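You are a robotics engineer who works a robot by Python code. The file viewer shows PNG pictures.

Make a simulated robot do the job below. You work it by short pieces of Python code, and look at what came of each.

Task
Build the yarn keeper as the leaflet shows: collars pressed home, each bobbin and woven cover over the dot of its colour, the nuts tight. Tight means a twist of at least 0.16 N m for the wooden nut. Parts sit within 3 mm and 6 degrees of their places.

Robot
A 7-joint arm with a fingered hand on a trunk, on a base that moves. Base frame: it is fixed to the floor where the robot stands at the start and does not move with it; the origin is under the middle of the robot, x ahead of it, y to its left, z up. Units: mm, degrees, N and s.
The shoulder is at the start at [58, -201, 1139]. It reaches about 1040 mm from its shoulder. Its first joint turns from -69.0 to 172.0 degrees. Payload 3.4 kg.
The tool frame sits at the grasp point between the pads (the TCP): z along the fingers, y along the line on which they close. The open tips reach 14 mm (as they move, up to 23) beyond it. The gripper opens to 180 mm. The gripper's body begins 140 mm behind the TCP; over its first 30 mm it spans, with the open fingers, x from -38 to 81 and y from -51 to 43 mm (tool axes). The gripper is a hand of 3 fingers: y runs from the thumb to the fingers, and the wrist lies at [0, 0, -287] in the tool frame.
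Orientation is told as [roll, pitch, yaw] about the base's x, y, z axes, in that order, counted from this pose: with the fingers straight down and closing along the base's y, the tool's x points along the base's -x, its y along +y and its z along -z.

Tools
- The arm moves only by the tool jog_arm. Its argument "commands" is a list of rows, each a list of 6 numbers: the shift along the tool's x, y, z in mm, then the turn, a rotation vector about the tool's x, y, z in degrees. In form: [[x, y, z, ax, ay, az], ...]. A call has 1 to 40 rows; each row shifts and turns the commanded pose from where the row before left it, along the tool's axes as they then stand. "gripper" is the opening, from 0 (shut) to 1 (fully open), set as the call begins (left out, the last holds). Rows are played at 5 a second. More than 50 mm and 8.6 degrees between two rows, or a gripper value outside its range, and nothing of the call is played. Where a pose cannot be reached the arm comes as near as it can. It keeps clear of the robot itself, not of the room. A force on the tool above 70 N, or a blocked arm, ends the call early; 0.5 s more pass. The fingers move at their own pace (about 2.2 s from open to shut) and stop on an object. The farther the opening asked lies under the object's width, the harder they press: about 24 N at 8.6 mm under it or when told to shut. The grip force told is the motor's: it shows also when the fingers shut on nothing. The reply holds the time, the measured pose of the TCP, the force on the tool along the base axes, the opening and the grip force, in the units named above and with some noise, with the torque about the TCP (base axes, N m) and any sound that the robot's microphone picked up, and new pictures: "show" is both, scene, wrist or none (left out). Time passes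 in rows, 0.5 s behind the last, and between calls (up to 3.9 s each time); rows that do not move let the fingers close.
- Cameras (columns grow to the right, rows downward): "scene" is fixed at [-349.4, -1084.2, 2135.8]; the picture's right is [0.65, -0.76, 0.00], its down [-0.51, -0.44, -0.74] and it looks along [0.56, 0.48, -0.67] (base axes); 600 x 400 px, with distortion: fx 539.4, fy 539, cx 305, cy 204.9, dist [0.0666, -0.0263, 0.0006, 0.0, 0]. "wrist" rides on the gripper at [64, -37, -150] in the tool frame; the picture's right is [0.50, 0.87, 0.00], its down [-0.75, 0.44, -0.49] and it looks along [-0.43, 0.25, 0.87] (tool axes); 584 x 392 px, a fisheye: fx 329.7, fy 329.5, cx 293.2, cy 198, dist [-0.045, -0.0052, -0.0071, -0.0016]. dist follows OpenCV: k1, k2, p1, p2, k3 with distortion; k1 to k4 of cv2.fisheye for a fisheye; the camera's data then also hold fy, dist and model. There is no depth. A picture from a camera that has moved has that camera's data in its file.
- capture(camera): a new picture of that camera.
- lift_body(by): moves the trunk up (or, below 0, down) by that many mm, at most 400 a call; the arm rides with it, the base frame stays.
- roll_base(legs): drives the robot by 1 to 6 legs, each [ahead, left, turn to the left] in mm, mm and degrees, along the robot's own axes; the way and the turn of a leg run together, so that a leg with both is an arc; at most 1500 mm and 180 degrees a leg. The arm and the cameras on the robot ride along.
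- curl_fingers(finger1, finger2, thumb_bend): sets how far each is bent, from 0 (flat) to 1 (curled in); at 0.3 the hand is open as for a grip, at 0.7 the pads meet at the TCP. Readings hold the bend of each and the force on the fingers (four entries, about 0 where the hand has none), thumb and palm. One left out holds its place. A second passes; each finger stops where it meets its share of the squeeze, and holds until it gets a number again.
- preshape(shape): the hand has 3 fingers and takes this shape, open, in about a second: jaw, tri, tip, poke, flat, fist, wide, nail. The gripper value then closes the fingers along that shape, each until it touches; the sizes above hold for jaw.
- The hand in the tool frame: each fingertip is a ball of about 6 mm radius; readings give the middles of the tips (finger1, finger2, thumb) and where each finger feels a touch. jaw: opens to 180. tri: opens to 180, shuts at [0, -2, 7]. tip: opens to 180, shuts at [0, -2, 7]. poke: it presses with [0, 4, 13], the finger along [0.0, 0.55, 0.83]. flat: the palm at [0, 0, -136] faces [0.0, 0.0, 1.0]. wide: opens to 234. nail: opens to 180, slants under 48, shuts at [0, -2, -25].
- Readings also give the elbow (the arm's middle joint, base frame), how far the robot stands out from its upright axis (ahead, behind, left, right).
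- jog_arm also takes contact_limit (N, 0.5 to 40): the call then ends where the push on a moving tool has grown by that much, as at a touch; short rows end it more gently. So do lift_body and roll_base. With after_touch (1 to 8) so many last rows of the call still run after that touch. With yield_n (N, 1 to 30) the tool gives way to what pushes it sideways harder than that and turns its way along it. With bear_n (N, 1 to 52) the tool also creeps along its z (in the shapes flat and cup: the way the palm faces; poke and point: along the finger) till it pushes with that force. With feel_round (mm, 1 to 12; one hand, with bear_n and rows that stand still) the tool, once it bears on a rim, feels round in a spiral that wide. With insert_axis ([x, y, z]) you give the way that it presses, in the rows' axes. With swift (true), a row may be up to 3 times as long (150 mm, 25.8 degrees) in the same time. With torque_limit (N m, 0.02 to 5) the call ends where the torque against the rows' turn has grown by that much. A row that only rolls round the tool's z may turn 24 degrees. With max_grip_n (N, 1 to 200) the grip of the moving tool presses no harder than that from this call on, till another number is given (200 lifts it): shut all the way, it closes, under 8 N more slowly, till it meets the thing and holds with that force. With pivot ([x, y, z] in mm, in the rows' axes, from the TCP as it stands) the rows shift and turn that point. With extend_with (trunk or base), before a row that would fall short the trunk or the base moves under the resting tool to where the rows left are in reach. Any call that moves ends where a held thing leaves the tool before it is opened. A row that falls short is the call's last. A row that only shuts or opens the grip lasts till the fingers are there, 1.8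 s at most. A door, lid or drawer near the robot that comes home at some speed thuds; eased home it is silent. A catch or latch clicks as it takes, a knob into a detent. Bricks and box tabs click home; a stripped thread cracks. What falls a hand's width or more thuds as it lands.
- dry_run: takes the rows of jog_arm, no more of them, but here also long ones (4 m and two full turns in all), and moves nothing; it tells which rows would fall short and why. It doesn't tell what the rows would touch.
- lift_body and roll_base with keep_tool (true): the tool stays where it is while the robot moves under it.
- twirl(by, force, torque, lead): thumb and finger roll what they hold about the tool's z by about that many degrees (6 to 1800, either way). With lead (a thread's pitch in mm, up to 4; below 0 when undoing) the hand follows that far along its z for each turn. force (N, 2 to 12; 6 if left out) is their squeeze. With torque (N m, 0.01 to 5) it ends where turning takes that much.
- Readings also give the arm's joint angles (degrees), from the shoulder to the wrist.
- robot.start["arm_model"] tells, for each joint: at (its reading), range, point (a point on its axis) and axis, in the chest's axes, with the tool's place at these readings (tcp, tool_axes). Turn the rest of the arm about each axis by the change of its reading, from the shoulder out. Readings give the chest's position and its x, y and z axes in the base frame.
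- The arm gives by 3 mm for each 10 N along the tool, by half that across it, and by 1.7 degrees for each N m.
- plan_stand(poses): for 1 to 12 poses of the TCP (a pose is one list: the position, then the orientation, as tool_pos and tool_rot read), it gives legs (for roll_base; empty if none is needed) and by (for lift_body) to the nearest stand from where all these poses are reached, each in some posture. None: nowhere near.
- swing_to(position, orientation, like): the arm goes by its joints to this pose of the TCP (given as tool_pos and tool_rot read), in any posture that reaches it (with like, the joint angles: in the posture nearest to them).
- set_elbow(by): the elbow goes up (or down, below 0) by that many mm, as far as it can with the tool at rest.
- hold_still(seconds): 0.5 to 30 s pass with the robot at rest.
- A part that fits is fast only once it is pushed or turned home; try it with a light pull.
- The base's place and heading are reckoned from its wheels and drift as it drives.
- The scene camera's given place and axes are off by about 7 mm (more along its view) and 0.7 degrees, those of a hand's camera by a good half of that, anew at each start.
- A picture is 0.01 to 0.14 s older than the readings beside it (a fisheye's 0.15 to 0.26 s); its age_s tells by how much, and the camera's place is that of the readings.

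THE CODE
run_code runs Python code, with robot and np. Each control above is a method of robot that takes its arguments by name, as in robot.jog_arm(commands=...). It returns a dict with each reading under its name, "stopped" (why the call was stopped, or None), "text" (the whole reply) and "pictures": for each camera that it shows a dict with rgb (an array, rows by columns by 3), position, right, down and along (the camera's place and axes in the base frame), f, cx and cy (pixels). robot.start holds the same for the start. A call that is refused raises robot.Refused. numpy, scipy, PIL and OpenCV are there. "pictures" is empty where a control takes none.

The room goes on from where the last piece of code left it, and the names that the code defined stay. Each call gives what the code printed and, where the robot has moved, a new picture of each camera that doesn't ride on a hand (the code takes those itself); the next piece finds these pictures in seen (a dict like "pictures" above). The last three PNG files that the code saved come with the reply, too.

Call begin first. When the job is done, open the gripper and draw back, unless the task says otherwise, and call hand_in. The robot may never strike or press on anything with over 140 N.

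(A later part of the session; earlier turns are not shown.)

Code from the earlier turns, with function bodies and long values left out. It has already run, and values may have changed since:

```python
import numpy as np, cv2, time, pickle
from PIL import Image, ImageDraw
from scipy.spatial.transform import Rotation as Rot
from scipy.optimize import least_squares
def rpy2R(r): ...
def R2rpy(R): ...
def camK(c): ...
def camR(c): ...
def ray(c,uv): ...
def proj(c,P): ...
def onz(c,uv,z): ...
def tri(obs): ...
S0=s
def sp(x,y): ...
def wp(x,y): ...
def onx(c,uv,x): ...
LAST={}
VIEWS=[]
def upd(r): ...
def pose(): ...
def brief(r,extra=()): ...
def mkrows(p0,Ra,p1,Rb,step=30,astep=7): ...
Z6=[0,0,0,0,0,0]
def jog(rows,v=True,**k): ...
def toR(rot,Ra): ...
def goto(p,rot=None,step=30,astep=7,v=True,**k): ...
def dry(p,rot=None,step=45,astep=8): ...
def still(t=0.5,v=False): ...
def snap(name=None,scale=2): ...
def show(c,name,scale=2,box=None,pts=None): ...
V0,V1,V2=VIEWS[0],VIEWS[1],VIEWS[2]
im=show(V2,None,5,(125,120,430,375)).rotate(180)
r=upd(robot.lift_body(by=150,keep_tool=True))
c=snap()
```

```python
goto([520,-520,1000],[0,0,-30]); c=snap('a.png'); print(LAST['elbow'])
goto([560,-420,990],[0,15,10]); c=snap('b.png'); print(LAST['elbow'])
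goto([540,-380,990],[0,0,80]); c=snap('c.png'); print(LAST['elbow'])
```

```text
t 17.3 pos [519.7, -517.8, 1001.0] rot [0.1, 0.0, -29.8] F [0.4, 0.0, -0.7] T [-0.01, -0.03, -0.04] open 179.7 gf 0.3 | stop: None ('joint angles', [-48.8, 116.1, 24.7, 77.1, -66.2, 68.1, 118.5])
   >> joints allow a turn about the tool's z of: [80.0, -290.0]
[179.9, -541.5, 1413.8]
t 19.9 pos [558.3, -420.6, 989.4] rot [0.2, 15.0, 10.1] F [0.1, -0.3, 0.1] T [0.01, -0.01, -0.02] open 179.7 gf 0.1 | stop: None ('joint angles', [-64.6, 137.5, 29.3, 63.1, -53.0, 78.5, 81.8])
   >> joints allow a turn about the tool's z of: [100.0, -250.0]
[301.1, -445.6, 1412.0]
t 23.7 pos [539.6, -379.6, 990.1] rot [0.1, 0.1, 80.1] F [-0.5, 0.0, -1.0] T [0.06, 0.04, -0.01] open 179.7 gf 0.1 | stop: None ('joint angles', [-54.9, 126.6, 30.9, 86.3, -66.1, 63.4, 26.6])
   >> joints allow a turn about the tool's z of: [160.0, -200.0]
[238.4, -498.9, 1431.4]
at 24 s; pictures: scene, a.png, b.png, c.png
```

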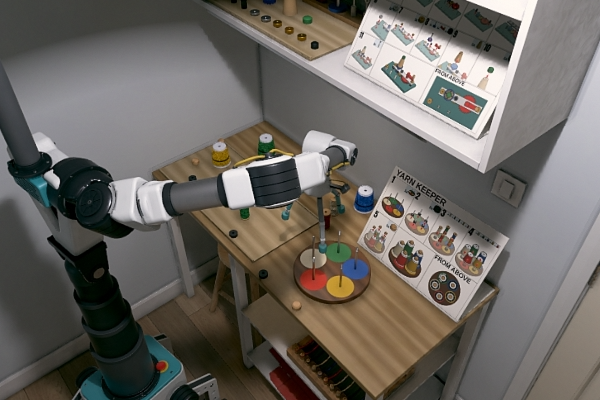

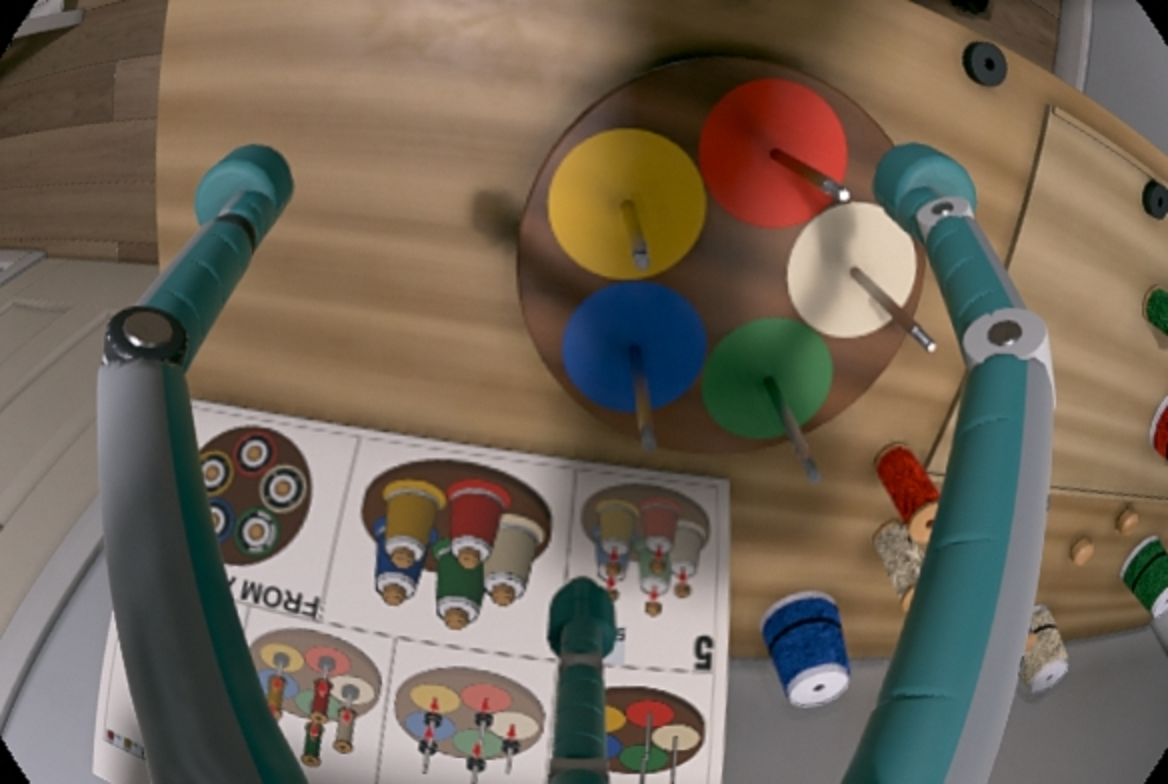

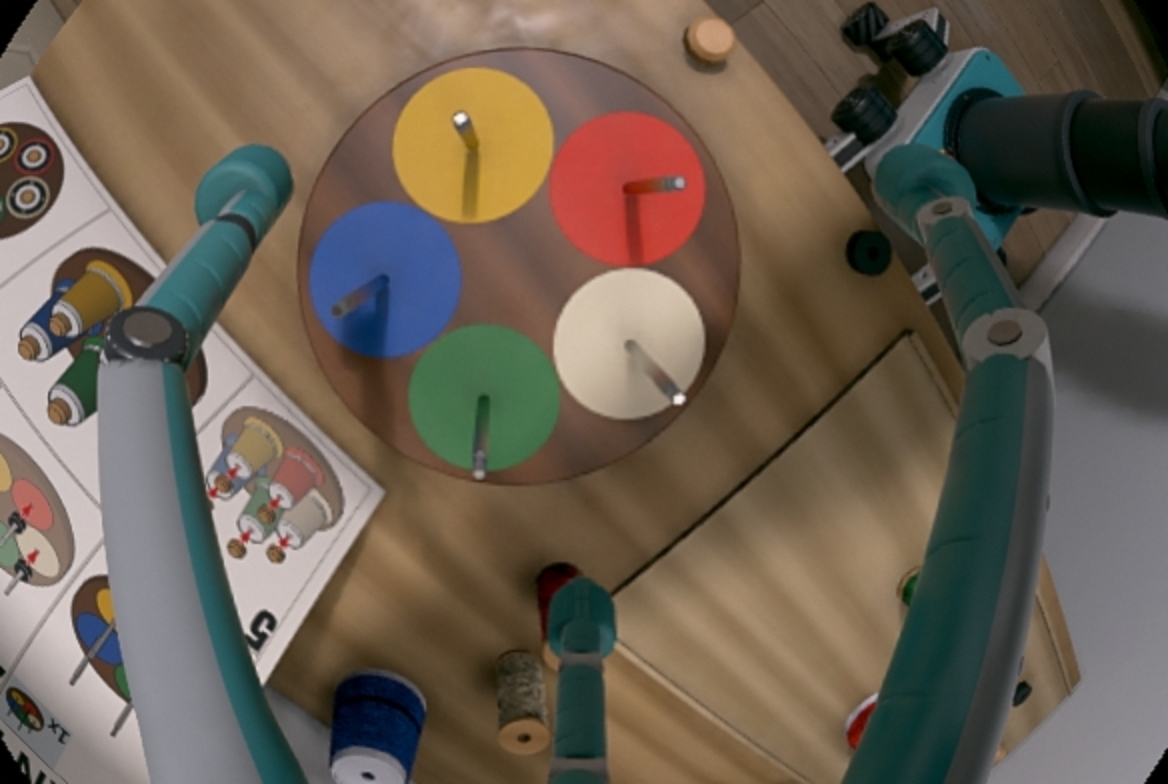

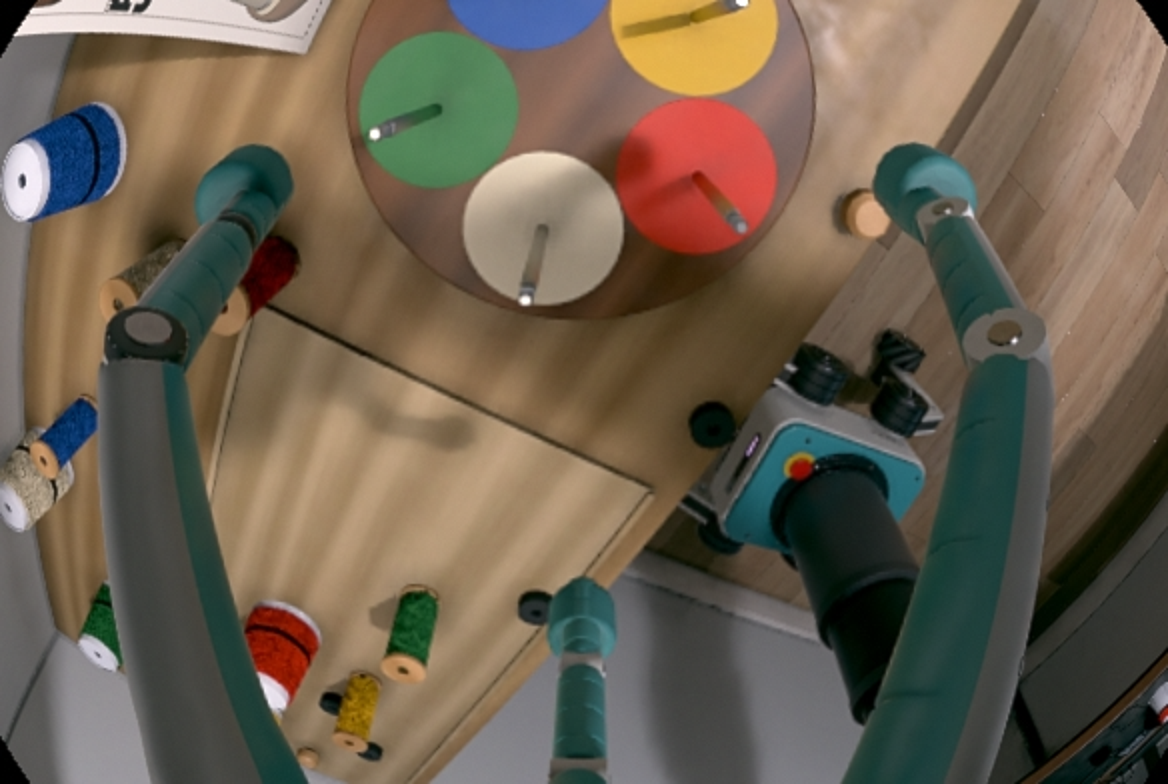

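```python
A=[]
for i in range(8):
    r=still(); c=robot.capture(camera='wrist'); A.append(np.r_[r['tool_pos'],r['tool_rot'],c['pictures']['wrist']['position'],c['pictures']['wrist']['along']*100])
print(np.array(A)); print(np.std(A,0)); print(c.keys())
lib2=r'''
def avgpose(n=4):
    P=[];Q=[]
    still(0.5)
    for i in range(n):
        r=still(0.5); P.append(r['tool_pos']); Q.append(rpy2R(r['tool_rot']))
    p=np.mean(P,0); R=Rot.from_matrix(np.array(Q)).mean().as_matrix()
    LAST['tool_pos']=p.round(2).tolist(); LAST['tool_rot']=R2rpy(R).round(3).tolist()
    return p,R
def snap(name=None,scale=2,n=4,ni=2):
    p,R=avgpose(n); r=LAST
    cs=[robot.capture(camera='wrist')['pictures']['wrist'] for i in range(ni)]
    c=dict(cs[-1]); c['rgb']=np.mean([x['rgb'] for x in cs],0).round().astype(np.uint8)
    c['raw']={k:c[k] for k in ('position','right','down','along')}
    c['tp']=p; c['tR']=R; c['base']=r['robot x, y, heading']; c['tips']=r['fingertips']; c['q']=r['joint angles']; c['open']=r['opening']
    if 'HE' in globals(): setcam(c)
    VIEWS.append(c); c['id']=len(VIEWS)-1
    if name: show(c,name,scale)
    return c
def setcam(c,he=None):
    t,Rc=he if he is not None else HE
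    c['position']=c['tp']+c['tR']@t; M=c['tR']@Rc
    c['right'],c['down'],c['along']=M[:,0],M[:,1],M[:,2]
    return c
'''
open('lib2.py','w').write(lib2); exec(lib2)
```

```text
[[ 540.1  -379.9   989.8     0.1     0.2    80.1   566.6  -450.3  1138.8   -17.15   46.08  -87.07]
 [ 540.1  -379.9   989.8     0.1     0.2    80.1   566.6  -450.3  1138.8   -17.14   46.08  -87.07]
 [ 540.1  -379.9   989.8     0.1     0.1    80.1   566.6  -450.3  1138.8   -17.14   46.08  -87.07]
 [ 540.1  -379.9   989.8     0.1     0.1    80.1   566.6  -450.3  1138.8   -17.14   46.09  -87.07]
 [ 540.1  -379.9   989.8     0.1     0.1    80.1   566.6  -450.3  1138.8   -17.14   46.08  -87.07]
 [ 540.1  -379.9   989.8     0.1     0.1    80.1   566.6  -450.3  1138.8   -17.14   46.08  -87.07]
 [ 540.1  -379.9   989.8     0.1     0.2    80.1   566.6  -450.3  1138.8   -17.14   46.08  -87.07]
 [ 540.1  -379.9   989.8     0.1     0.1    80.1   566.6  -450.3  1138.8   -17.14   46.08  -87.07]]
[0.   0.   0.   0.   0.05 0.   0.   0.   0.   0.   0.   0.  ]
dict_keys(['stopped', 'text', 'taken', 'pictures'])
at 28 s; pictures: scene
```

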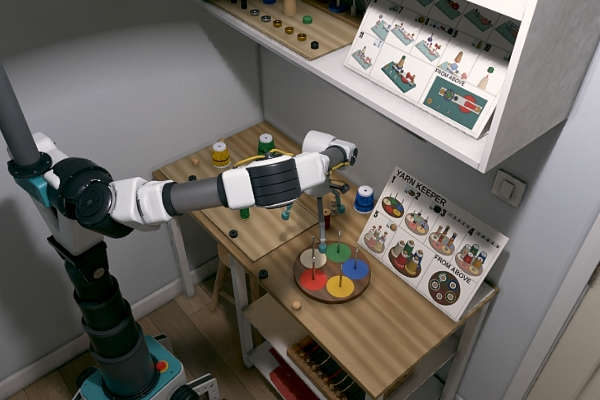

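```python
lib2=r'''
def snap(name=None,scale=2,ni=2,wait=1.0):
    r=still(wait)
    cs=[robot.capture(camera='wrist')['pictures']['wrist'] for i in range(ni)]
    c=dict(cs[-1]); c['rgb']=np.mean([x['rgb'] for x in cs],0).round().astype(np.uint8)
    c['rawp']=np.array(c['position'],float); c['rawR']=camR(c)
    c['tp']=np.array(r['tool_pos'],float); c['tR']=rpy2R(r['tool_rot']); c['base']=r['robot x, y, heading']; c['tips']=r['fingertips']; c['q']=r['joint angles']; c['open']=r['opening']
    if 'RCN' in globals(): c['tR']=c['rawR']@RCN.T
    if 'HE' in globals(): setcam(c)
    VIEWS.append(c); c['id']=len(VIEWS)-1
    if name: show(c,name,scale)
    return c
def setcam(c,he=None):
    he=np.array(he if he is not None else HE)
    c['position']=c['rawp']+c['rawR']@he[:3]; M=c['rawR']@Rot.from_rotvec(np.radians(he[3:6])).as_matrix()
    c['right'],c['down'],c['along']=M[:,0],M[:,1],M[:,2]
    return c
def sheet(ims,name,cols=2):
    w=max(i.width for i in ims); h=max(i.height for i in ims); rows=(len(ims)+cols-1)//cols
    S=Image.new('RGB',(w*cols,h*rows))
    for k,i in enumerate(ims): S.paste(i,((k%cols)*w,(k//cols)*h))
    S.save(name)
'''
open('lib2.py','w').write(lib2); exec(lib2)
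for c in VIEWS: c['rawp']=np.array(c['position'],float); c['rawR']=camR(c)
cs=[]
for p,o in [([540,-440,960],[0,0,80]),([540,-440,975],[0,0,150]),([530,-440,940],[0,0,200]),([560,-440,945],[0,0,115]),([560,-440,945],[0,0,30]),([540,-440,935],[0,0,-50])]:
    goto(p,o); cs.append(snap()); print(LAST['elbow'])
sheet([show(c,None,1) for c in cs],'a.png',2)
```

```text
t 29.5 pos [541.4, -440.5, 960.0] rot [-0.2, -0.2, 80.1] F [0.3, 0.4, -0.1] T [-0.03, 0.01, 0.0] open 179.7 gf 0.1 | stop: None ('joint angles', [-56.0, 124.0, 26.3, 81.1, -63.8, 60.1, 17.8])
   >> joints allow a turn about the tool's z of: [180.0, -190.0]
[226.8, -508.1, 1416.5]
t 33.1 pos [540.2, -439.9, 974.2] rot [0.0, 0.2, 150.0] F [0.1, 0.2, -1.2] T [0.0, 0.02, -0.03] open 179.7 gf 0.0 | stop: None ('joint angles', [-54.9, 122.9, 28.3, 81.6, -65.6, 63.1, -51.2])
   >> joints allow a turn about the tool's z of: [240.0, -120.0]
[222.6, -516.5, 1414.7]
t 36.3 pos [527.5, -439.0, 940.8] rot [0.0, -0.1, -160.1] F [0.5, 0.2, 0.4] T [0.0, 0.0, 0.0] open 179.7 gf 0.1 | stop: None ('joint angles', [-57.5, 123.5, 25.6, 82.5, -65.0, 58.0, -101.1])
   >> joints allow a turn about the tool's z of: [300.0, -70.0]
[229.0, -514.7, 1407.9]
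t 40.5 pos [562.2, -441.5, 945.6] rot [0.1, 0.1, 115.2] F [0.7, -0.1, 0.2] T [-0.01, 0.03, 0.03] open 179.7 gf 0.0 | stop: None ('joint angles', [-56.7, 132.1, 16.2, 77.0, -51.0, 53.3, -23.8])
   >> joints allow a turn about the tool's z of: [210.0, -150.0]
[261.9, -482.1, 1430.8]
t 44.7 pos [558.6, -440.1, 943.7] rot [0.3, -0.1, 30.1] F [-0.9, -0.2, 0.9] T [0.0, 0.0, -0.03] open 179.7 gf 0.0 | stop: None ('joint angles', [-53.1, 138.8, 3.7, 79.5, -37.3, 46.8, 54.2])
   >> joints allow a turn about the tool's z of: [130.0, -240.0]
[275.6, -455.7, 1459.3]
t 48.7 pos [540.3, -438.6, 936.0] rot [-0.3, 0.1, -50.0] F [-0.1, 1.2, -0.1] T [0.02, 0.02, -0.01] open 179.7 gf 0.0 | stop: None ('joint angles', [-51.8, 138.1, 2.0, 83.0, -39.1, 44.3, 136.0])
   >> joints allow a turn about the tool's z of: [50.0, -320.0]
[269.6, -458.6, 1461.9]
at 50 s; pictures: scene, a.png
```

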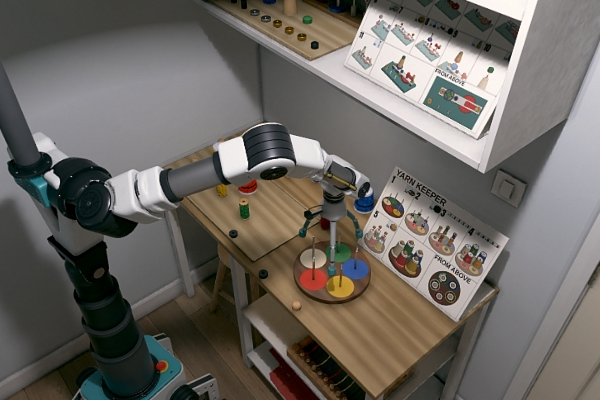

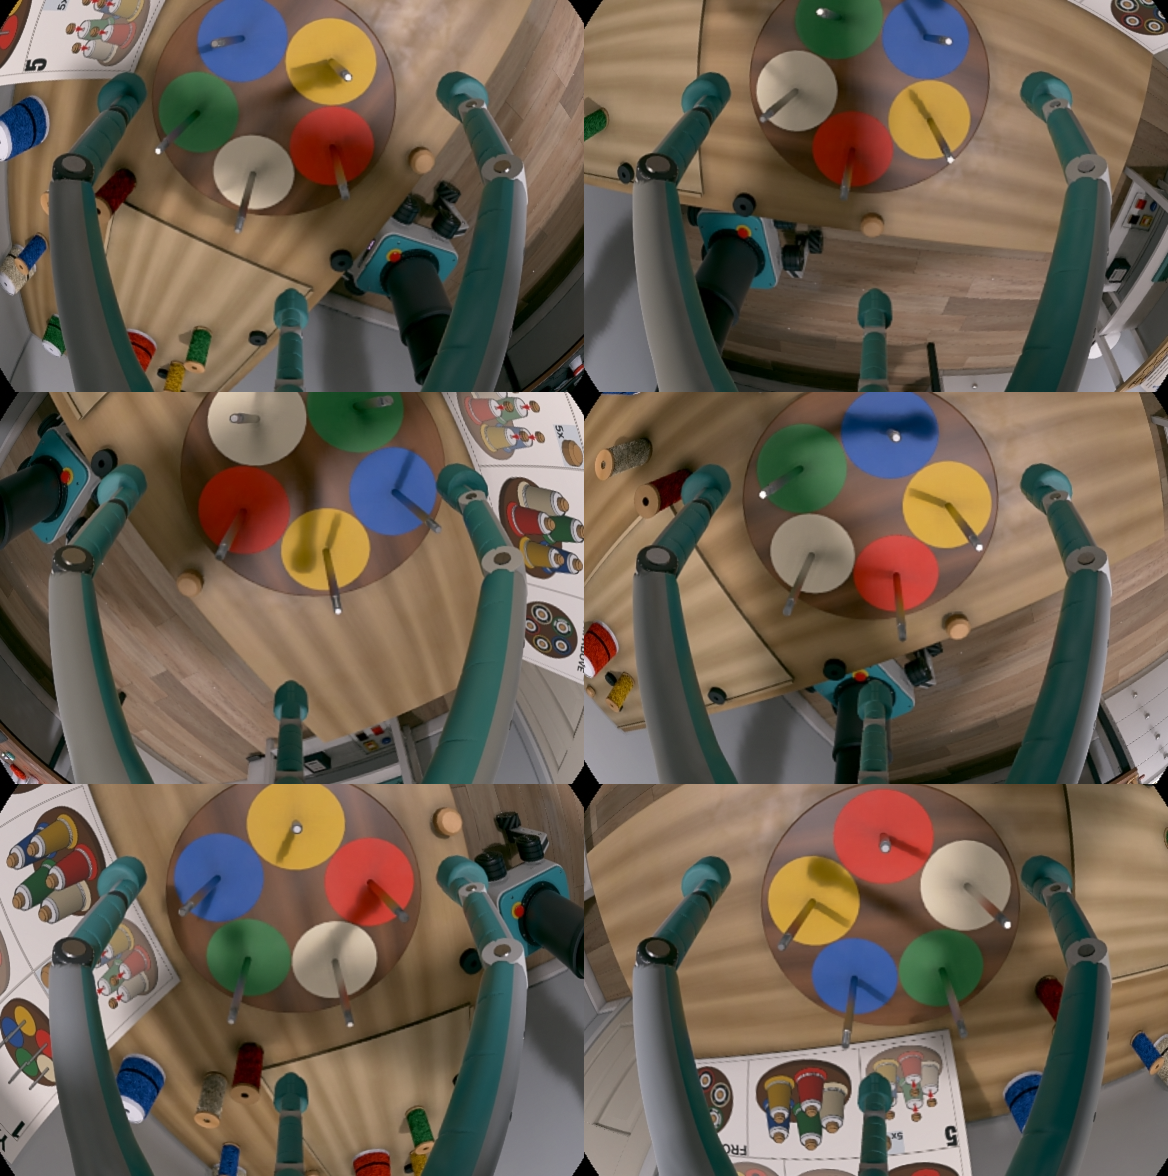

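```python
lib3=r'''
from scipy.ndimage import map_coordinates, gaussian_filter1d
def samp(c,uv):
    im=c['rgb'].astype(np.float32); sh=uv.shape[:-1]; u=uv.reshape(-1,2)
    return np.stack([map_coordinates(im[...,k],[u[:,1],u[:,0]],order=1,mode='nearest') for k in range(3)],-1).reshape(*sh,3)
def circ(C,r,n=72,a=None):
    a=np.linspace(0,2*np.pi,n,endpoint=False) if a is None else a
    return np.array(C)+r*np.c_[np.cos(a),np.sin(a),0*a]
def edges(c,C,r,w=5,n=72,minc=25,a=None):
    """edge pixels near the projected circle, searching +-w px along the normal"""
    P=proj(c,circ(C,r,n,a)); Q=proj(c,circ(C,r*1.01,n,a)); 
    aa=np.linspace(0,2*np.pi,n,endpoint=False) if a is None else a
    T=proj(c,circ(C,r,n,aa+0.01))-P; N=np.c_[T[:,1],-T[:,0]]; N/=np.linalg.norm(N,axis=1)[:,None]; N*=np.sign(np.sum(N*(Q-P),1))[:,None]
    s=np.arange(-w,w+.01,.25); U=P[:,None]+N[:,None]*s[None,:,None]
    I=samp(c,U); G=np.linalg.norm(gaussian_filter1d(I,2.5,axis=1,order=1,mode='nearest'),axis=2)*4
    out=[]
    for i in range(len(P)):
        if not(3<P[i,0]<580 and 3<P[i,1]<388): continue
        k=G[i].argmax()
        if k<2 or k>len(s)-3 or G[i,k]<minc/2: continue
        d=(G[i,k-1]-G[i,k+1])/(2*(G[i,k-1]-2*G[i,k]+G[i,k+1])+1e-9)
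        out.append(P[i]+N[i]*(s[k]+.25*d))
    return np.array(out).reshape(-1,2)
'''
open('lib3.py','w').write(lib3); exec(lib3)
names=['white','green','blue','yellow','red']
D={'yellow':[532.6,-496],'blue':[619.3,-489.2],'green':[639.2,-402.5]}
D['red']=tri([(VIEWS[5],wp(775,153)),(VIEWS[6],wp(628,188)),(VIEWS[7],wp(696,175))])[0][:2]
D['white']=tri([(VIEWS[5],wp(854,271)),(VIEWS[6],wp(630,345)),(VIEWS[7],wp(543,229))])[0][:2]
print(D)
x=np.r_[np.zeros(6),np.array([D[n] for n in names]).ravel(),789,42]
use=[VIEWS[i] for i in (0,1,2,5,6,7,8,9,10,11,12,13)]
for it,w in enumerate((6,4,3,2.5)):
    E=[]
    for c in use:
        setcam(c,x[:6])
        E.append([edges(c,np.r_[x[6+2*k:8+2*k],x[16]],x[17],w) for k in range(5)])
    def res(x,per=False):
        o=[]
        for c,e in zip(use,E):
            setcam(c,x[:6]); oo=[]
            for k in range(5):
                if len(e[k])<2: continue
                P=onz(c,e[k],x[16]); oo.append(np.linalg.norm(P[:,:2]-x[6+2*k:8+2*k],axis=1)-x[17])
            o.append(np.concatenate(oo))
        return o if per else np.concatenate(o)
    s_=least_squares(res,x,loss='cauchy',f_scale=0.5); x=s_.x
    print(x, np.median(abs(s_.fun)))
print([round(float(np.median(abs(o))),2) for o in res(x,True)])
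HE=x[:6].copy(); XC=x.copy()
sheet([show(c,None,2,(100,0,480,260),np.vstack(e)) for c,e in list(zip(use,E))[4:8]],'a.png')
```

```text
{'yellow': [532.6, -496], 'blue': [619.3, -489.2], 'green': [639.2, -402.5], 'red': array([ 491.06, -415.05]), 'white': array([ 556.59, -359.63])}
[   3.35    3.97   -5.39    0.28   -0.36   -0.18  556.42 -358.46  630.66 -403.77  610.58 -488.3   524.29 -494.99  490.63 -414.68  804.7    42.76] 0.3735740804589298
[   3.37    3.76   -5.59    0.24   -0.36   -0.18  556.4  -358.44  630.22 -403.86  610.12 -488.29  523.81 -494.95  490.67 -414.71  805.25   42.79] 0.3539372878979421
[   3.34    3.74   -5.6     0.24   -0.35   -0.18  556.4  -358.44  630.24 -403.87  610.11 -488.29  523.81 -494.95  490.65 -414.71  805.25   42.79] 0.3444971769723537
[   3.33    3.77   -5.59    0.25   -0.35   -0.18  556.4  -358.43  630.25 -403.85  610.1  -488.28  523.8  -494.95  490.65 -414.71  805.24   42.78] 0.3397990848965975
[0.63, 0.29, 0.22, 0.2, 0.21, 0.36, 1.02, 0.37, 0.48, 0.24, 0.3, 0.39]
at 50 s; pictures: a.png
```

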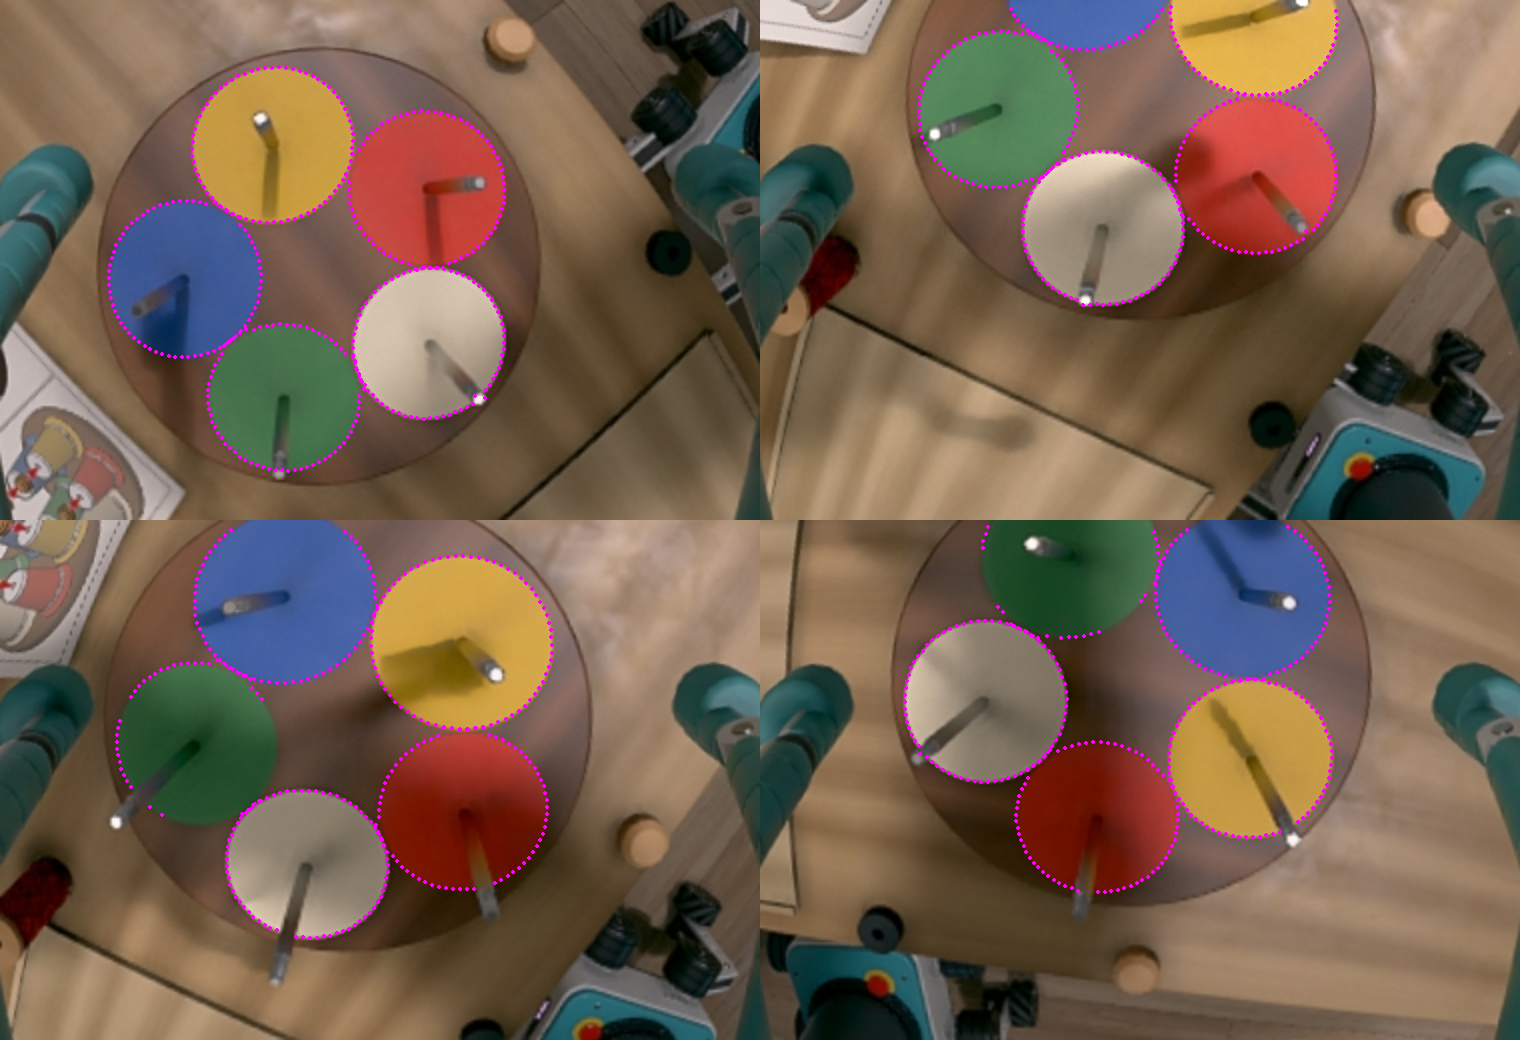

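```python
for c,e in zip(use,E):
    setcam(c); p0=c['position'].copy()
    def r1(d):
        c['position']=p0+d
        return np.concatenate([np.linalg.norm(onz(c,e[k],x[16])[:,:2]-x[6+2*k:8+2*k],axis=1)-x[17] for k in range(5) if len(e[k])>1])
    s1=least_squares(r1,np.zeros(3),loss='cauchy',f_scale=0.3); print(c['id'],c['tp'],R2rpy(c['tR']),s1.x,round(np.median(abs(s1.fun)),2)); setcam(c)
DOT={n:np.r_[x[6+2*k:8+2*k],x[16]] for k,n in enumerate(names)}
print(np.mean(list(DOT.values()),0),[np.linalg.norm(v-np.mean(list(DOT.values()),0)) for v in DOT.values()])
ims=[]
for i in (5,6,8,10,12,13):
    c=VIEWS[i]
    for n in names:
        u=proj(c,DOT[n]+[0,0,100]).round().astype(int)
        ims.append(show(c,None,7,(u[0]-16,u[1]-16,u[0]+16,u[1]+16),proj(c,[DOT[n]+[0,0,h] for h in (90,95,100,105)])))
sheet(ims,'a.png',5)
M=np.array([c['tR'].T@c['rawR'] for c in VIEWS]); RCN=Rot.from_matrix(M).mean().as_matrix(); TCN=np.mean([c['tR'].T@(c['rawp']-c['tp']) for c in VIEWS],0); print(RCN,TCN)
```

```text
0 [ 316.9 -367.1 1016.7] [0.1 0.2 0.1] [-0.18 -0.71 -0.47] 0.19
1 [ 334.3 -400.8 1021.3] [ 0.2  0.1 -8.3] [-0.5   0.22  1.06] 0.17
2 [ 449.2 -560.9 1040.7] [ -0.  -25.2 -30.1] [-0.08 -0.09 -0.12] 0.19
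5 [ 520.2 -517.9 1000.6] [  0.1   0.1 -29.8] [-0.1   0.22 -0.03] 0.16
6 [ 558.4 -420.3  989.5] [ 0.1 15.  10.1] [-0.14  0.15  0.2 ] 0.16
7 [ 540.1 -379.9  989.8] [ 0.1  0.1 80.1] [ 0.37  0.53 -1.12] 0.13
8 [ 540.9 -440.5  960. ] [-0.3 -0.2 80.1] [ 0.62 -1.33  0.01] 0.12
9 [ 540.2 -440.1  974.1] [  0.1   0.2 149.9] [-0.21  0.43 -0.42] 0.14
10 [ 527.4 -438.9  940.7] [  -0.    -0.2 -160.1] [-0.28 -0.6   0.19] 0.15
11 [ 562.4 -441.6  945.5] [  0.1   0.1 115.2] [ 0.47 -0.18  0.72] 0.15
12 [ 558.5 -440.1  943.7] [ 0.3 -0.1 30.2] [-0.36  0.22 -0.52] 0.14
13 [ 540.2 -438.5  936. ] [ -0.3   0.1 -50. ] [ 0.62 -0.23 -0.35] 0.13
[ 562.24 -432.04  805.24] [np.float64(73.84251485571694), np.float64(73.62184162218124), np.float64(73.84880015545129), np.float64(73.71891718019103), np.float64(73.66217194872655)]
[[ 0.5  -0.75 -0.43]
 [ 0.87  0.44  0.25]
 [-0.   -0.49  0.87]] [  63.88  -37.21 -148.7 ]
at 50 s; pictures: a.png
```

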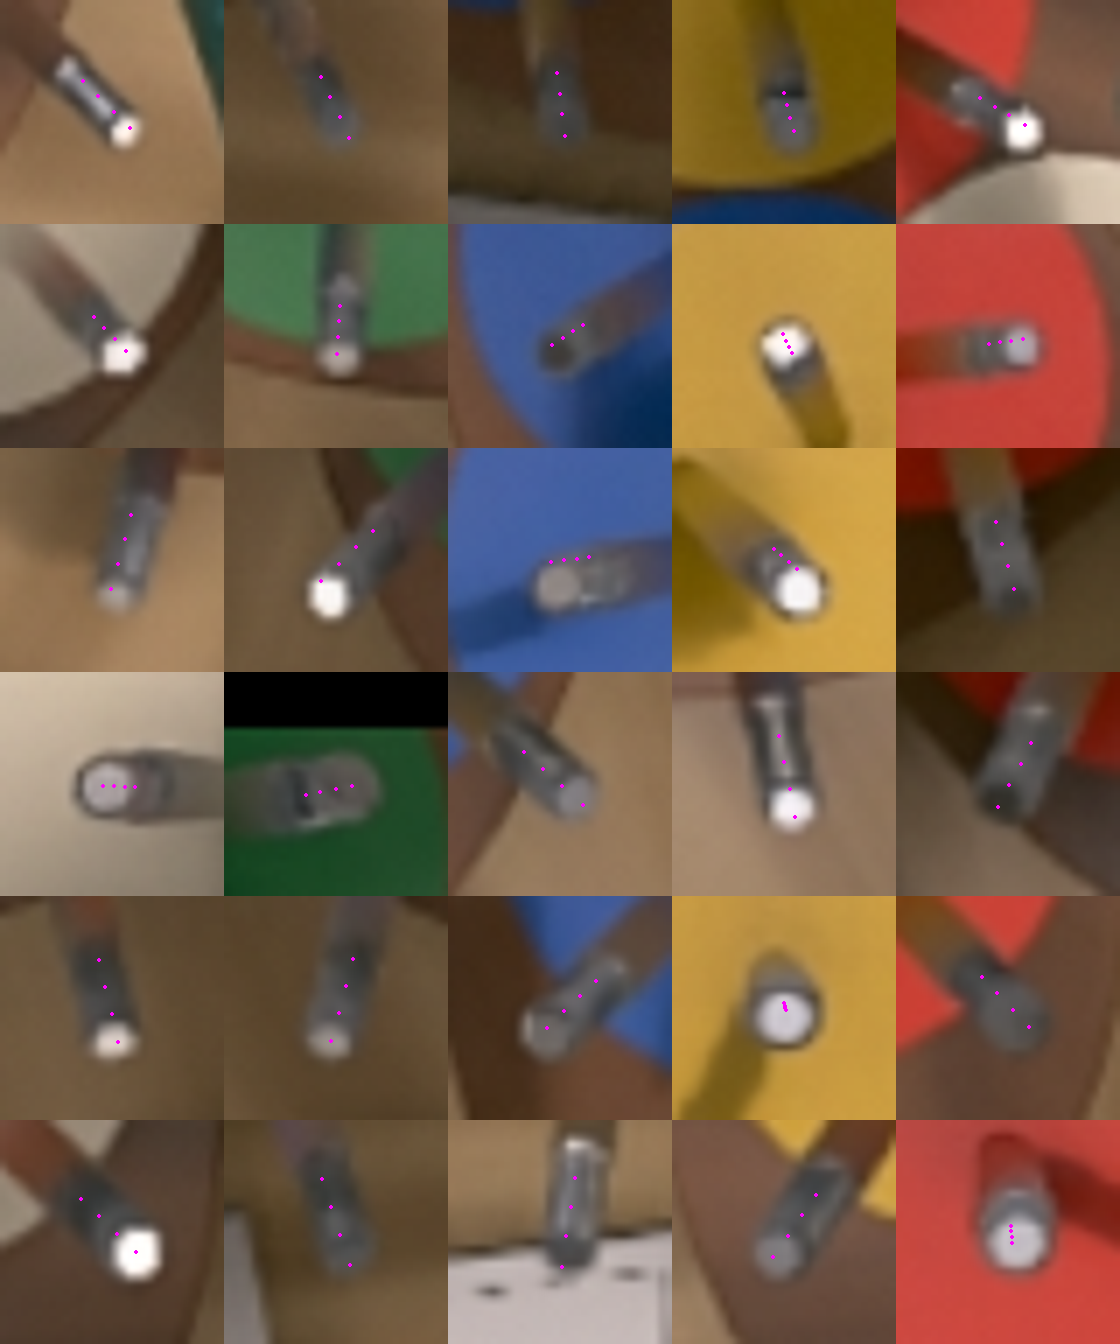

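```python
goto([520,-400,1000],[0,0,0])
r=upd(robot.lift_body(by=-90,keep_tool=True)); brief(r,('elbow','joint angles','chest position'))
goto([600,-250,990],[0,-10,-10]); c=snap('a.png'); print(c['id'],LAST['elbow'])
goto([560,-60,1000],[0,0,10]); c=snap('b.png'); print(c['id'],LAST['elbow'])
goto([620,130,1000],[10,-10,0]); c=snap('c.png'); print(c['id'],LAST['elbow'])
```

```text
t 51.9 pos [520.8, -400.6, 998.5] rot [0.0, -0.2, -0.1] F [-0.2, 0.2, 0.1] T [0.0, -0.01, -0.03] open 179.7 gf 0.1 | stop: None ('joint angles', [-42.3, 134.0, 8.1, 90.9, -51.5, 52.3, 98.3])
   >> joints allow a turn about the tool's z of: [90.0, -280.0]
t 54.0 pos [521.1, -400.3, 1000.2] rot [0.0, -0.2, -0.1] F [-0.9, 0.0, -0.3] T [0.02, 0.02, 0.02] open 179.7 gf 0.1 | stop: None ('elbow', [199.8, -478.3, 1437.4]) ('joint angles', [-28.3, 133.2, 7.5, 92.5, -50.8, 62.4, 98.1]) ('chest position', [18.2, -6.7, 1224.0])
t 55.8 pos [600.6, -251.7, 987.7] rot [-0.1, -10.0, -10.2] F [-0.4, -0.1, -0.6] T [0.0, 0.02, 0.03] open 179.7 gf 0.0 | stop: None ('joint angles', [-44.5, 141.0, 32.8, 92.5, -64.0, 58.5, 133.3])
   >> joints allow a turn about the tool's z of: [40.0, -310.0]
14 [281.5, -429.9, 1412.8]
t 58.6 pos [565.5, -95.9, 999.4] rot [-0.1, -2.0, 6.2] F [0.2, -0.1, 0.0] T [0.03, 0.02, 0.02] open 179.7 gf 0.0 | stop: None ('joint angles', [-66.3, 147.0, 68.5, 88.2, -73.9, 80.0, 134.6])
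   >> out of reach, approached as far as the arm can: row 6 (row 6: joint 1, 2 at its end (1 is at the shoulder); short by 11.0 mm and 1.0 degrees)
   >> joints allow a turn about the tool's z of: [30.0, -300.0]
15 [353.5, -387.0, 1334.7]
t 60.3 pos [567.1, -92.5, 999.6] rot [0.2, -2.3, 6.2] F [0.8, -0.5, 0.6] T [-0.01, -0.02, -0.01] open 179.7 gf 0.0 | stop: None ('joint angles', [-66.3, 147.0, 68.6, 88.4, -73.9, 79.5, 134.8])
   >> out of reach, approached as far as the arm can: row 1 (row 1: joint 1, 2 at its end (1 is at the shoulder); short by 27.0 mm and 1.0 degrees)
   >> joints allow a turn about the tool's z of: [30.0, -300.0]
16 [353.5, -387.0, 1334.7]
at 61 s; pictures: scene, a.png, b.png, c.png
```

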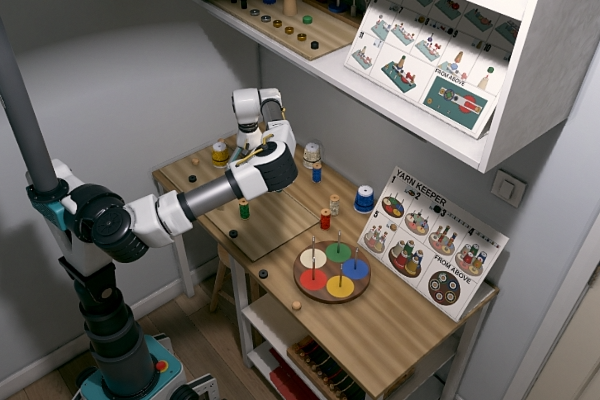

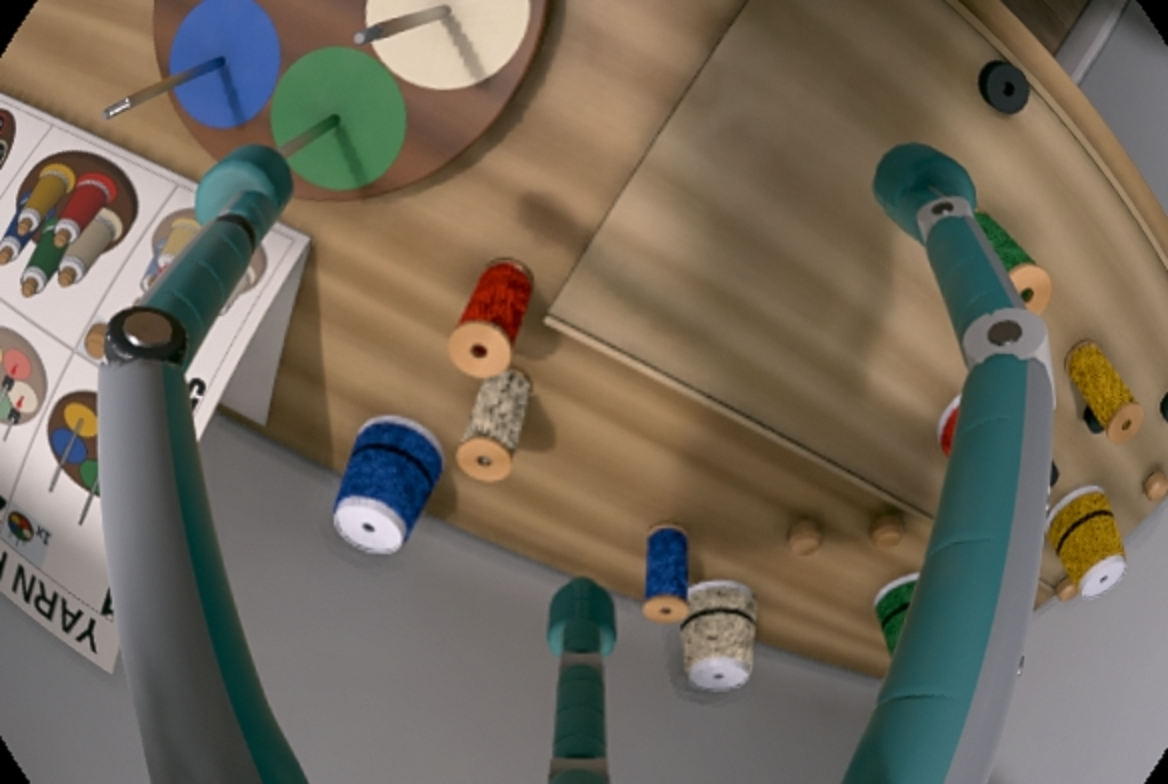

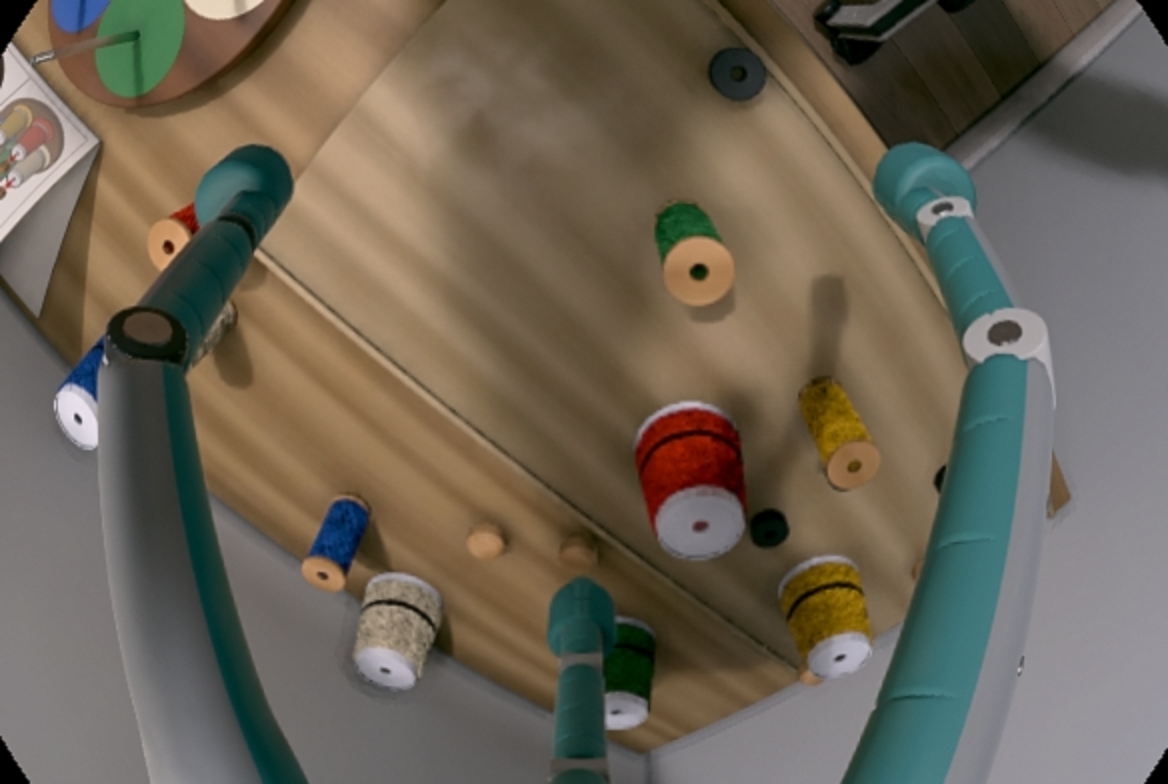

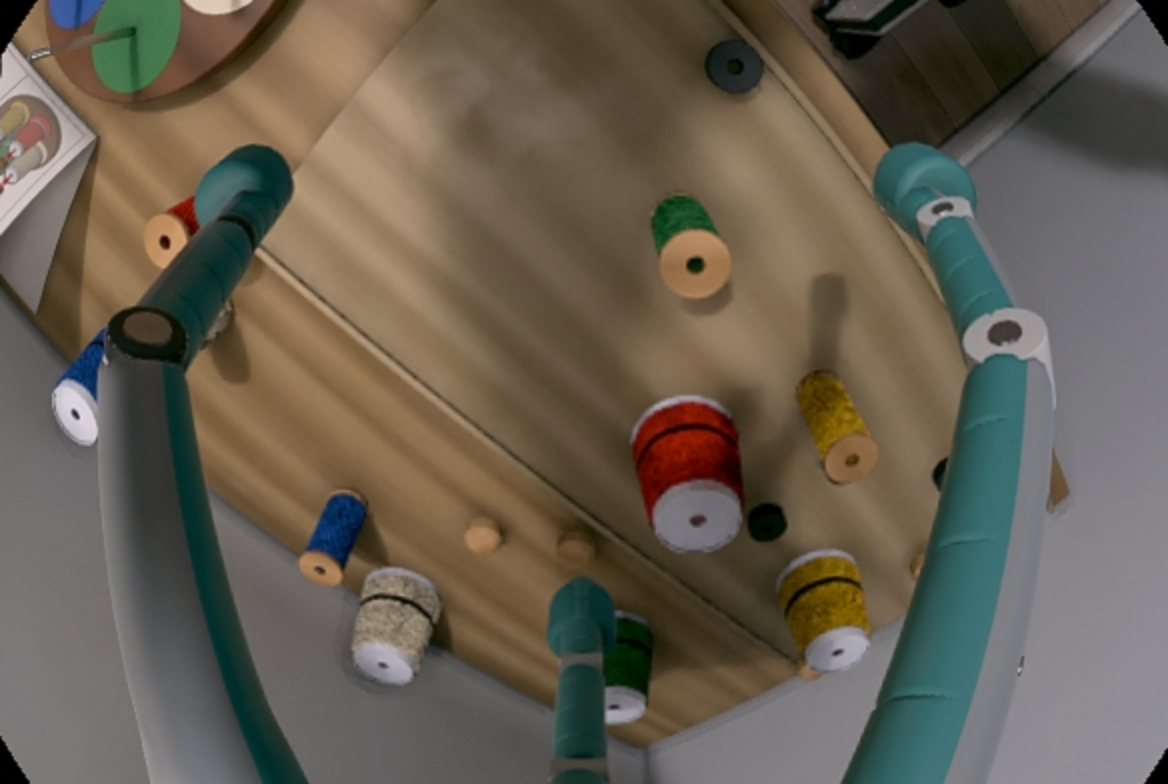

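```python
for c in VIEWS: setcam(c)
V=VIEWS
obs={
'redbob':[(14,(479,351)),(15,(168,246)),(0,(438,685))],
'whitebob':[(14,(484,460)),(6,(524,738)),(7,(118,303)),(0,(432,727))],
'bluebob':[(14,(665,610)),(15,(324,575)),(7,(44,462))],
'greenbob':[(14,(1028,295)),(15,(699,272)),(7,(404,671)),(0,(782,685))],
'yelbob':[(14,(1126,424)),(15,(853,466)),(7,(350,742))],
'bluecov':[(14,(368,527)),(15,(78,418)),(7,(22,181)),(5,(819,688))],
'whitecov':[(14,(718,677)),(15,(385,670)),(7,(11,508))],
'greencov':[(15,(622,712)),(7,(98,656))],
'yelcov':[(14,(1103,579)),(15,(840,657))],
'redcov':[(15,(700,526)),(0,(778,764))],
'col1':[(0,(642,381)),(5,(989,64)),(6,(872,254)),(7,(714,427))],
'col2':[(14,(1008,89)),(15,(738,74)),(0,(807,549))],
'col3':[(15,(770,531)),(0,(818,733))],
'nut1':[(0,(431,233)),(6,(711,39)),(7,(866,214))],
'nut2':[(14,(804,541)),(15,(485,543)),(5,(1083,553))],
'nut3':[(14,(888,532)),(15,(578,553)),(5,(1129,521))],
'traycorner':[(14,(545,322)),(0,(474,649)),(7,(265,304))],
'traycorner2':[(0,(705,437)),(6,(909,329)),(7,(653,491)),(5,(1050,106))],
'leafBL':[(14,(311,238)),(15,(101,142)),(6,(385,492)),(7,(306,53))],
'tableBL':[(15,(648,752)),(7,(56,630))],
'tableFL':[(15,(1071,498)),(1,(1112,598)),(6,(1081,680))],
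'tableFR':[(1,(116,25)),(10,(2*312,2*(740-392)))],
}
PT={}
for n,o in obs.items():
    PT[n],e=tri([(V[i],wp(*u)) for i,u in o]); print(n,PT[n],e)
```

```text
redbob [ 709.67 -282.81  856.39] [0.33, 0.62, 0.61]
whitebob [ 788.79 -260.79  852.65] [1.03, 0.53, 0.65, 0.68]
bluebob [883.   -99.93 855.23] [1.2, 0.72, 0.75]
greenbob [557.53 -39.18 864.87] [0.57, 0.55, 0.87, 0.51]
yelbob [589.24 112.62 861.32] [0.79, 0.08, 0.57]
bluecov [ 885.24 -324.56  859.9 ] [0.87, 0.21, 0.96, 0.2]
whitecov [952.11 -17.67 860.89] [1.07, 0.64, 0.55]
greencov [882.46 170.85 855.87] [1.08, 0.72]
yelcov [717.27 258.11 863.81] [0.82, 0.92]
redcov [676.35  66.88 862.81] [0.28, 0.16]
col1 [ 411.68 -268.66  789.23] [0.52, 1.39, 0.31, 1.28]
col2 [468.4  -71.77 797.87] [1.01, 0.56, 0.45]
col3 [689.67 161.04 796.23] [0.3, 0.19]
nut1 [ 386.41 -434.32  793.2 ] [0.65, 0.23, 0.65]
nut2 [833.19  -0.89 792.  ] [0.45, 0.49, 0.02]
nut3 [797.57  61.3  792.3 ] [0.49, 0.86, 0.37]
traycorner [ 712.77 -255.71  797.86] [3.87, 0.95, 4.78]
traycorner2 [ 427.15 -206.74  785.98] [1.09, 1.11, 0.35, 0.54]
leafBL [ 722.02 -415.03  783.52] [0.25, 0.48, 0.36, 0.54]
tableBL [1058.01  351.34  769.19] [1.77, 1.24]
tableFL [500.79 423.95 774.91] [0.65, 0.67, 0.53]
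tableFR [ 308.32 -757.98  789.64] [5.61, 5.33]
at 61 s; pictures: none, as the robot has not moved
```

```python
goto([540,-200,980],[0,0,20])
ims=[]
for sh in ('jaw','tri','tip','nail'):
    r=upd(robot.preshape(shape=sh))
    for g in (0.6,0.45,0.35,0.25,0.16,0.08):
        r=jog([Z6]*6,v=False,gripper=g); print(sh,g,r['opening'],r['fingertips'],r['bend'])
        if g in (0.45,0.16): ims.append(show(snap(wait=.5),None,1.3))
    jog([Z6]*6,v=False,gripper=0.7)
sheet(ims,'a.png',2)
r=upd(robot.preshape(shape='jaw'))
```

```text
t 62.6 pos [539.4, -201.0, 980.0] rot [-0.2, -0.3, 20.0] F [0.6, -0.7, 0.1] T [0.0, 0.01, 0.01] open 179.7 gf 0.0 | stop: None ('joint angles', [-57.5, 135.8, 53.9, 95.1, -70.3, 74.7, 111.7])
   >> joints allow a turn about the tool's z of: [70.0, -280.0]
jaw 0.6 108.2 [[52.6, 30.4, 7.1], [-51.8, 29.5, 7.1], [-0.1, -59.5, 7.0]] [0.46, 0.46, 0.46]
jaw 0.45 79.8 [[40.8, 24.0, 6.9], [-40.0, 23.5, 6.9], [0.2, -46.5, 6.9]] [0.52, 0.52, 0.52]
jaw 0.35 62.6 [[33.3, 19.0, 6.2], [-32.7, 18.5, 7.3], [-0.1, -37.0, 6.8]] [0.56, 0.56, 0.56]
jaw 0.25 44.9 [[25.4, 14.6, 7.7], [-23.8, 14.4, 7.4], [-0.7, -29.5, 7.1]] [0.6, 0.6, 0.6]
jaw 0.16 28.7 [[18.1, 9.6, 6.4], [-17.7, 11.4, 7.5], [0.2, -20.9, 6.6]] [0.63, 0.64, 0.64]
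jaw 0.08 14.5 [[11.2, 6.8, 7.8], [-11.8, 7.2, 7.2], [0.1, -13.1, 6.5]] [0.67, 0.67, 0.67]
tri 0.6 107.8 [[51.9, 30.0, 7.1], [-52.2, 30.0, 8.0], [-0.1, -59.9, 6.1]] [0.46, 0.46, 0.46]
tri 0.45 80.5 [[40.8, 23.2, 6.2], [-40.9, 23.1, 7.2], [-0.3, -46.9, 7.5]] [0.52, 0.52, 0.52]
tri 0.35 62.7 [[33.3, 17.7, 7.8], [-33.5, 19.0, 7.2], [-0.4, -37.5, 7.0]] [0.56, 0.56, 0.56]
tri 0.25 43.6 [[25.1, 13.9, 6.5], [-24.8, 14.2, 7.6], [0.1, -28.9, 7.9]] [0.6, 0.6, 0.6]
tri 0.16 28.3 [[18.0, 9.2, 7.2], [-18.1, 10.1, 6.9], [-0.2, -20.8, 6.2]] [0.64, 0.64, 0.64]
tri 0.08 14.7 [[11.8, 7.6, 6.8], [-12.2, 6.9, 7.4], [-0.1, -13.1, 7.1]] [0.67, 0.67, 0.67]
tip 0.6 108.4 [[51.9, 30.1, 8.4], [-51.6, 29.8, 7.7], [-0.5, -59.6, 7.0]] [0.46, 0.46, 0.46]
tip 0.45 81.2 [[40.6, 23.9, 7.3], [-40.8, 24.2, 7.9], [0.1, -47.4, 7.9]] [0.52, 0.52, 0.52]
tip 0.35 62.8 [[32.0, 18.0, 6.2], [-32.5, 18.1, 6.8], [0.3, -38.8, 6.3]] [0.56, 0.56, 0.56]
tip 0.25 46.1 [[24.2, 13.8, 6.7], [-25.7, 14.1, 6.5], [-0.5, -29.0, 7.4]] [0.6, 0.6, 0.6]
tip 0.16 28.0 [[19.0, 10.0, 6.8], [-18.5, 10.9, 7.7], [-0.3, -20.1, 7.2]] [0.64, 0.64, 0.63]
tip 0.08 14.7 [[11.7, 6.6, 7.0], [-11.7, 5.6, 6.5], [0.4, -13.3, 7.3]] [0.67, 0.67, 0.67]
nail 0.6 107.5 [[51.6, 29.3, 7.2], [-51.7, 30.5, 7.4], [0.9, -60.0, 7.7]] [0.46, 0.46, 0.46]
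nail 0.45 81.2 [[41.0, 23.4, 6.2], [-41.0, 22.1, 6.8], [-0.1, -46.3, 7.3]] [0.52, 0.52, 0.52]
nail 0.35 63.0 [[32.3, 19.2, -4.0], [-31.6, 18.3, -3.9], [0.2, -37.6, -4.9]] [0.58, 0.58, 0.48]
nail 0.25 44.2 [[25.1, 14.0, -24.0], [-24.8, 13.6, -24.5], [0.2, -28.4, -24.7]] [0.65, 0.65, 0.48]
nail 0.16 28.0 [[18.4, 10.2, -25.2], [-17.9, 10.3, -25.4], [-0.8, -20.7, -23.7]] [0.69, 0.69, 0.48]
nail 0.08 13.4 [[13.0, 7.0, -25.0], [-11.0, 6.8, -25.2], [0.3, -13.5, -23.7]] [0.72, 0.72, 0.48]
at 134 s; pictures: scene
```

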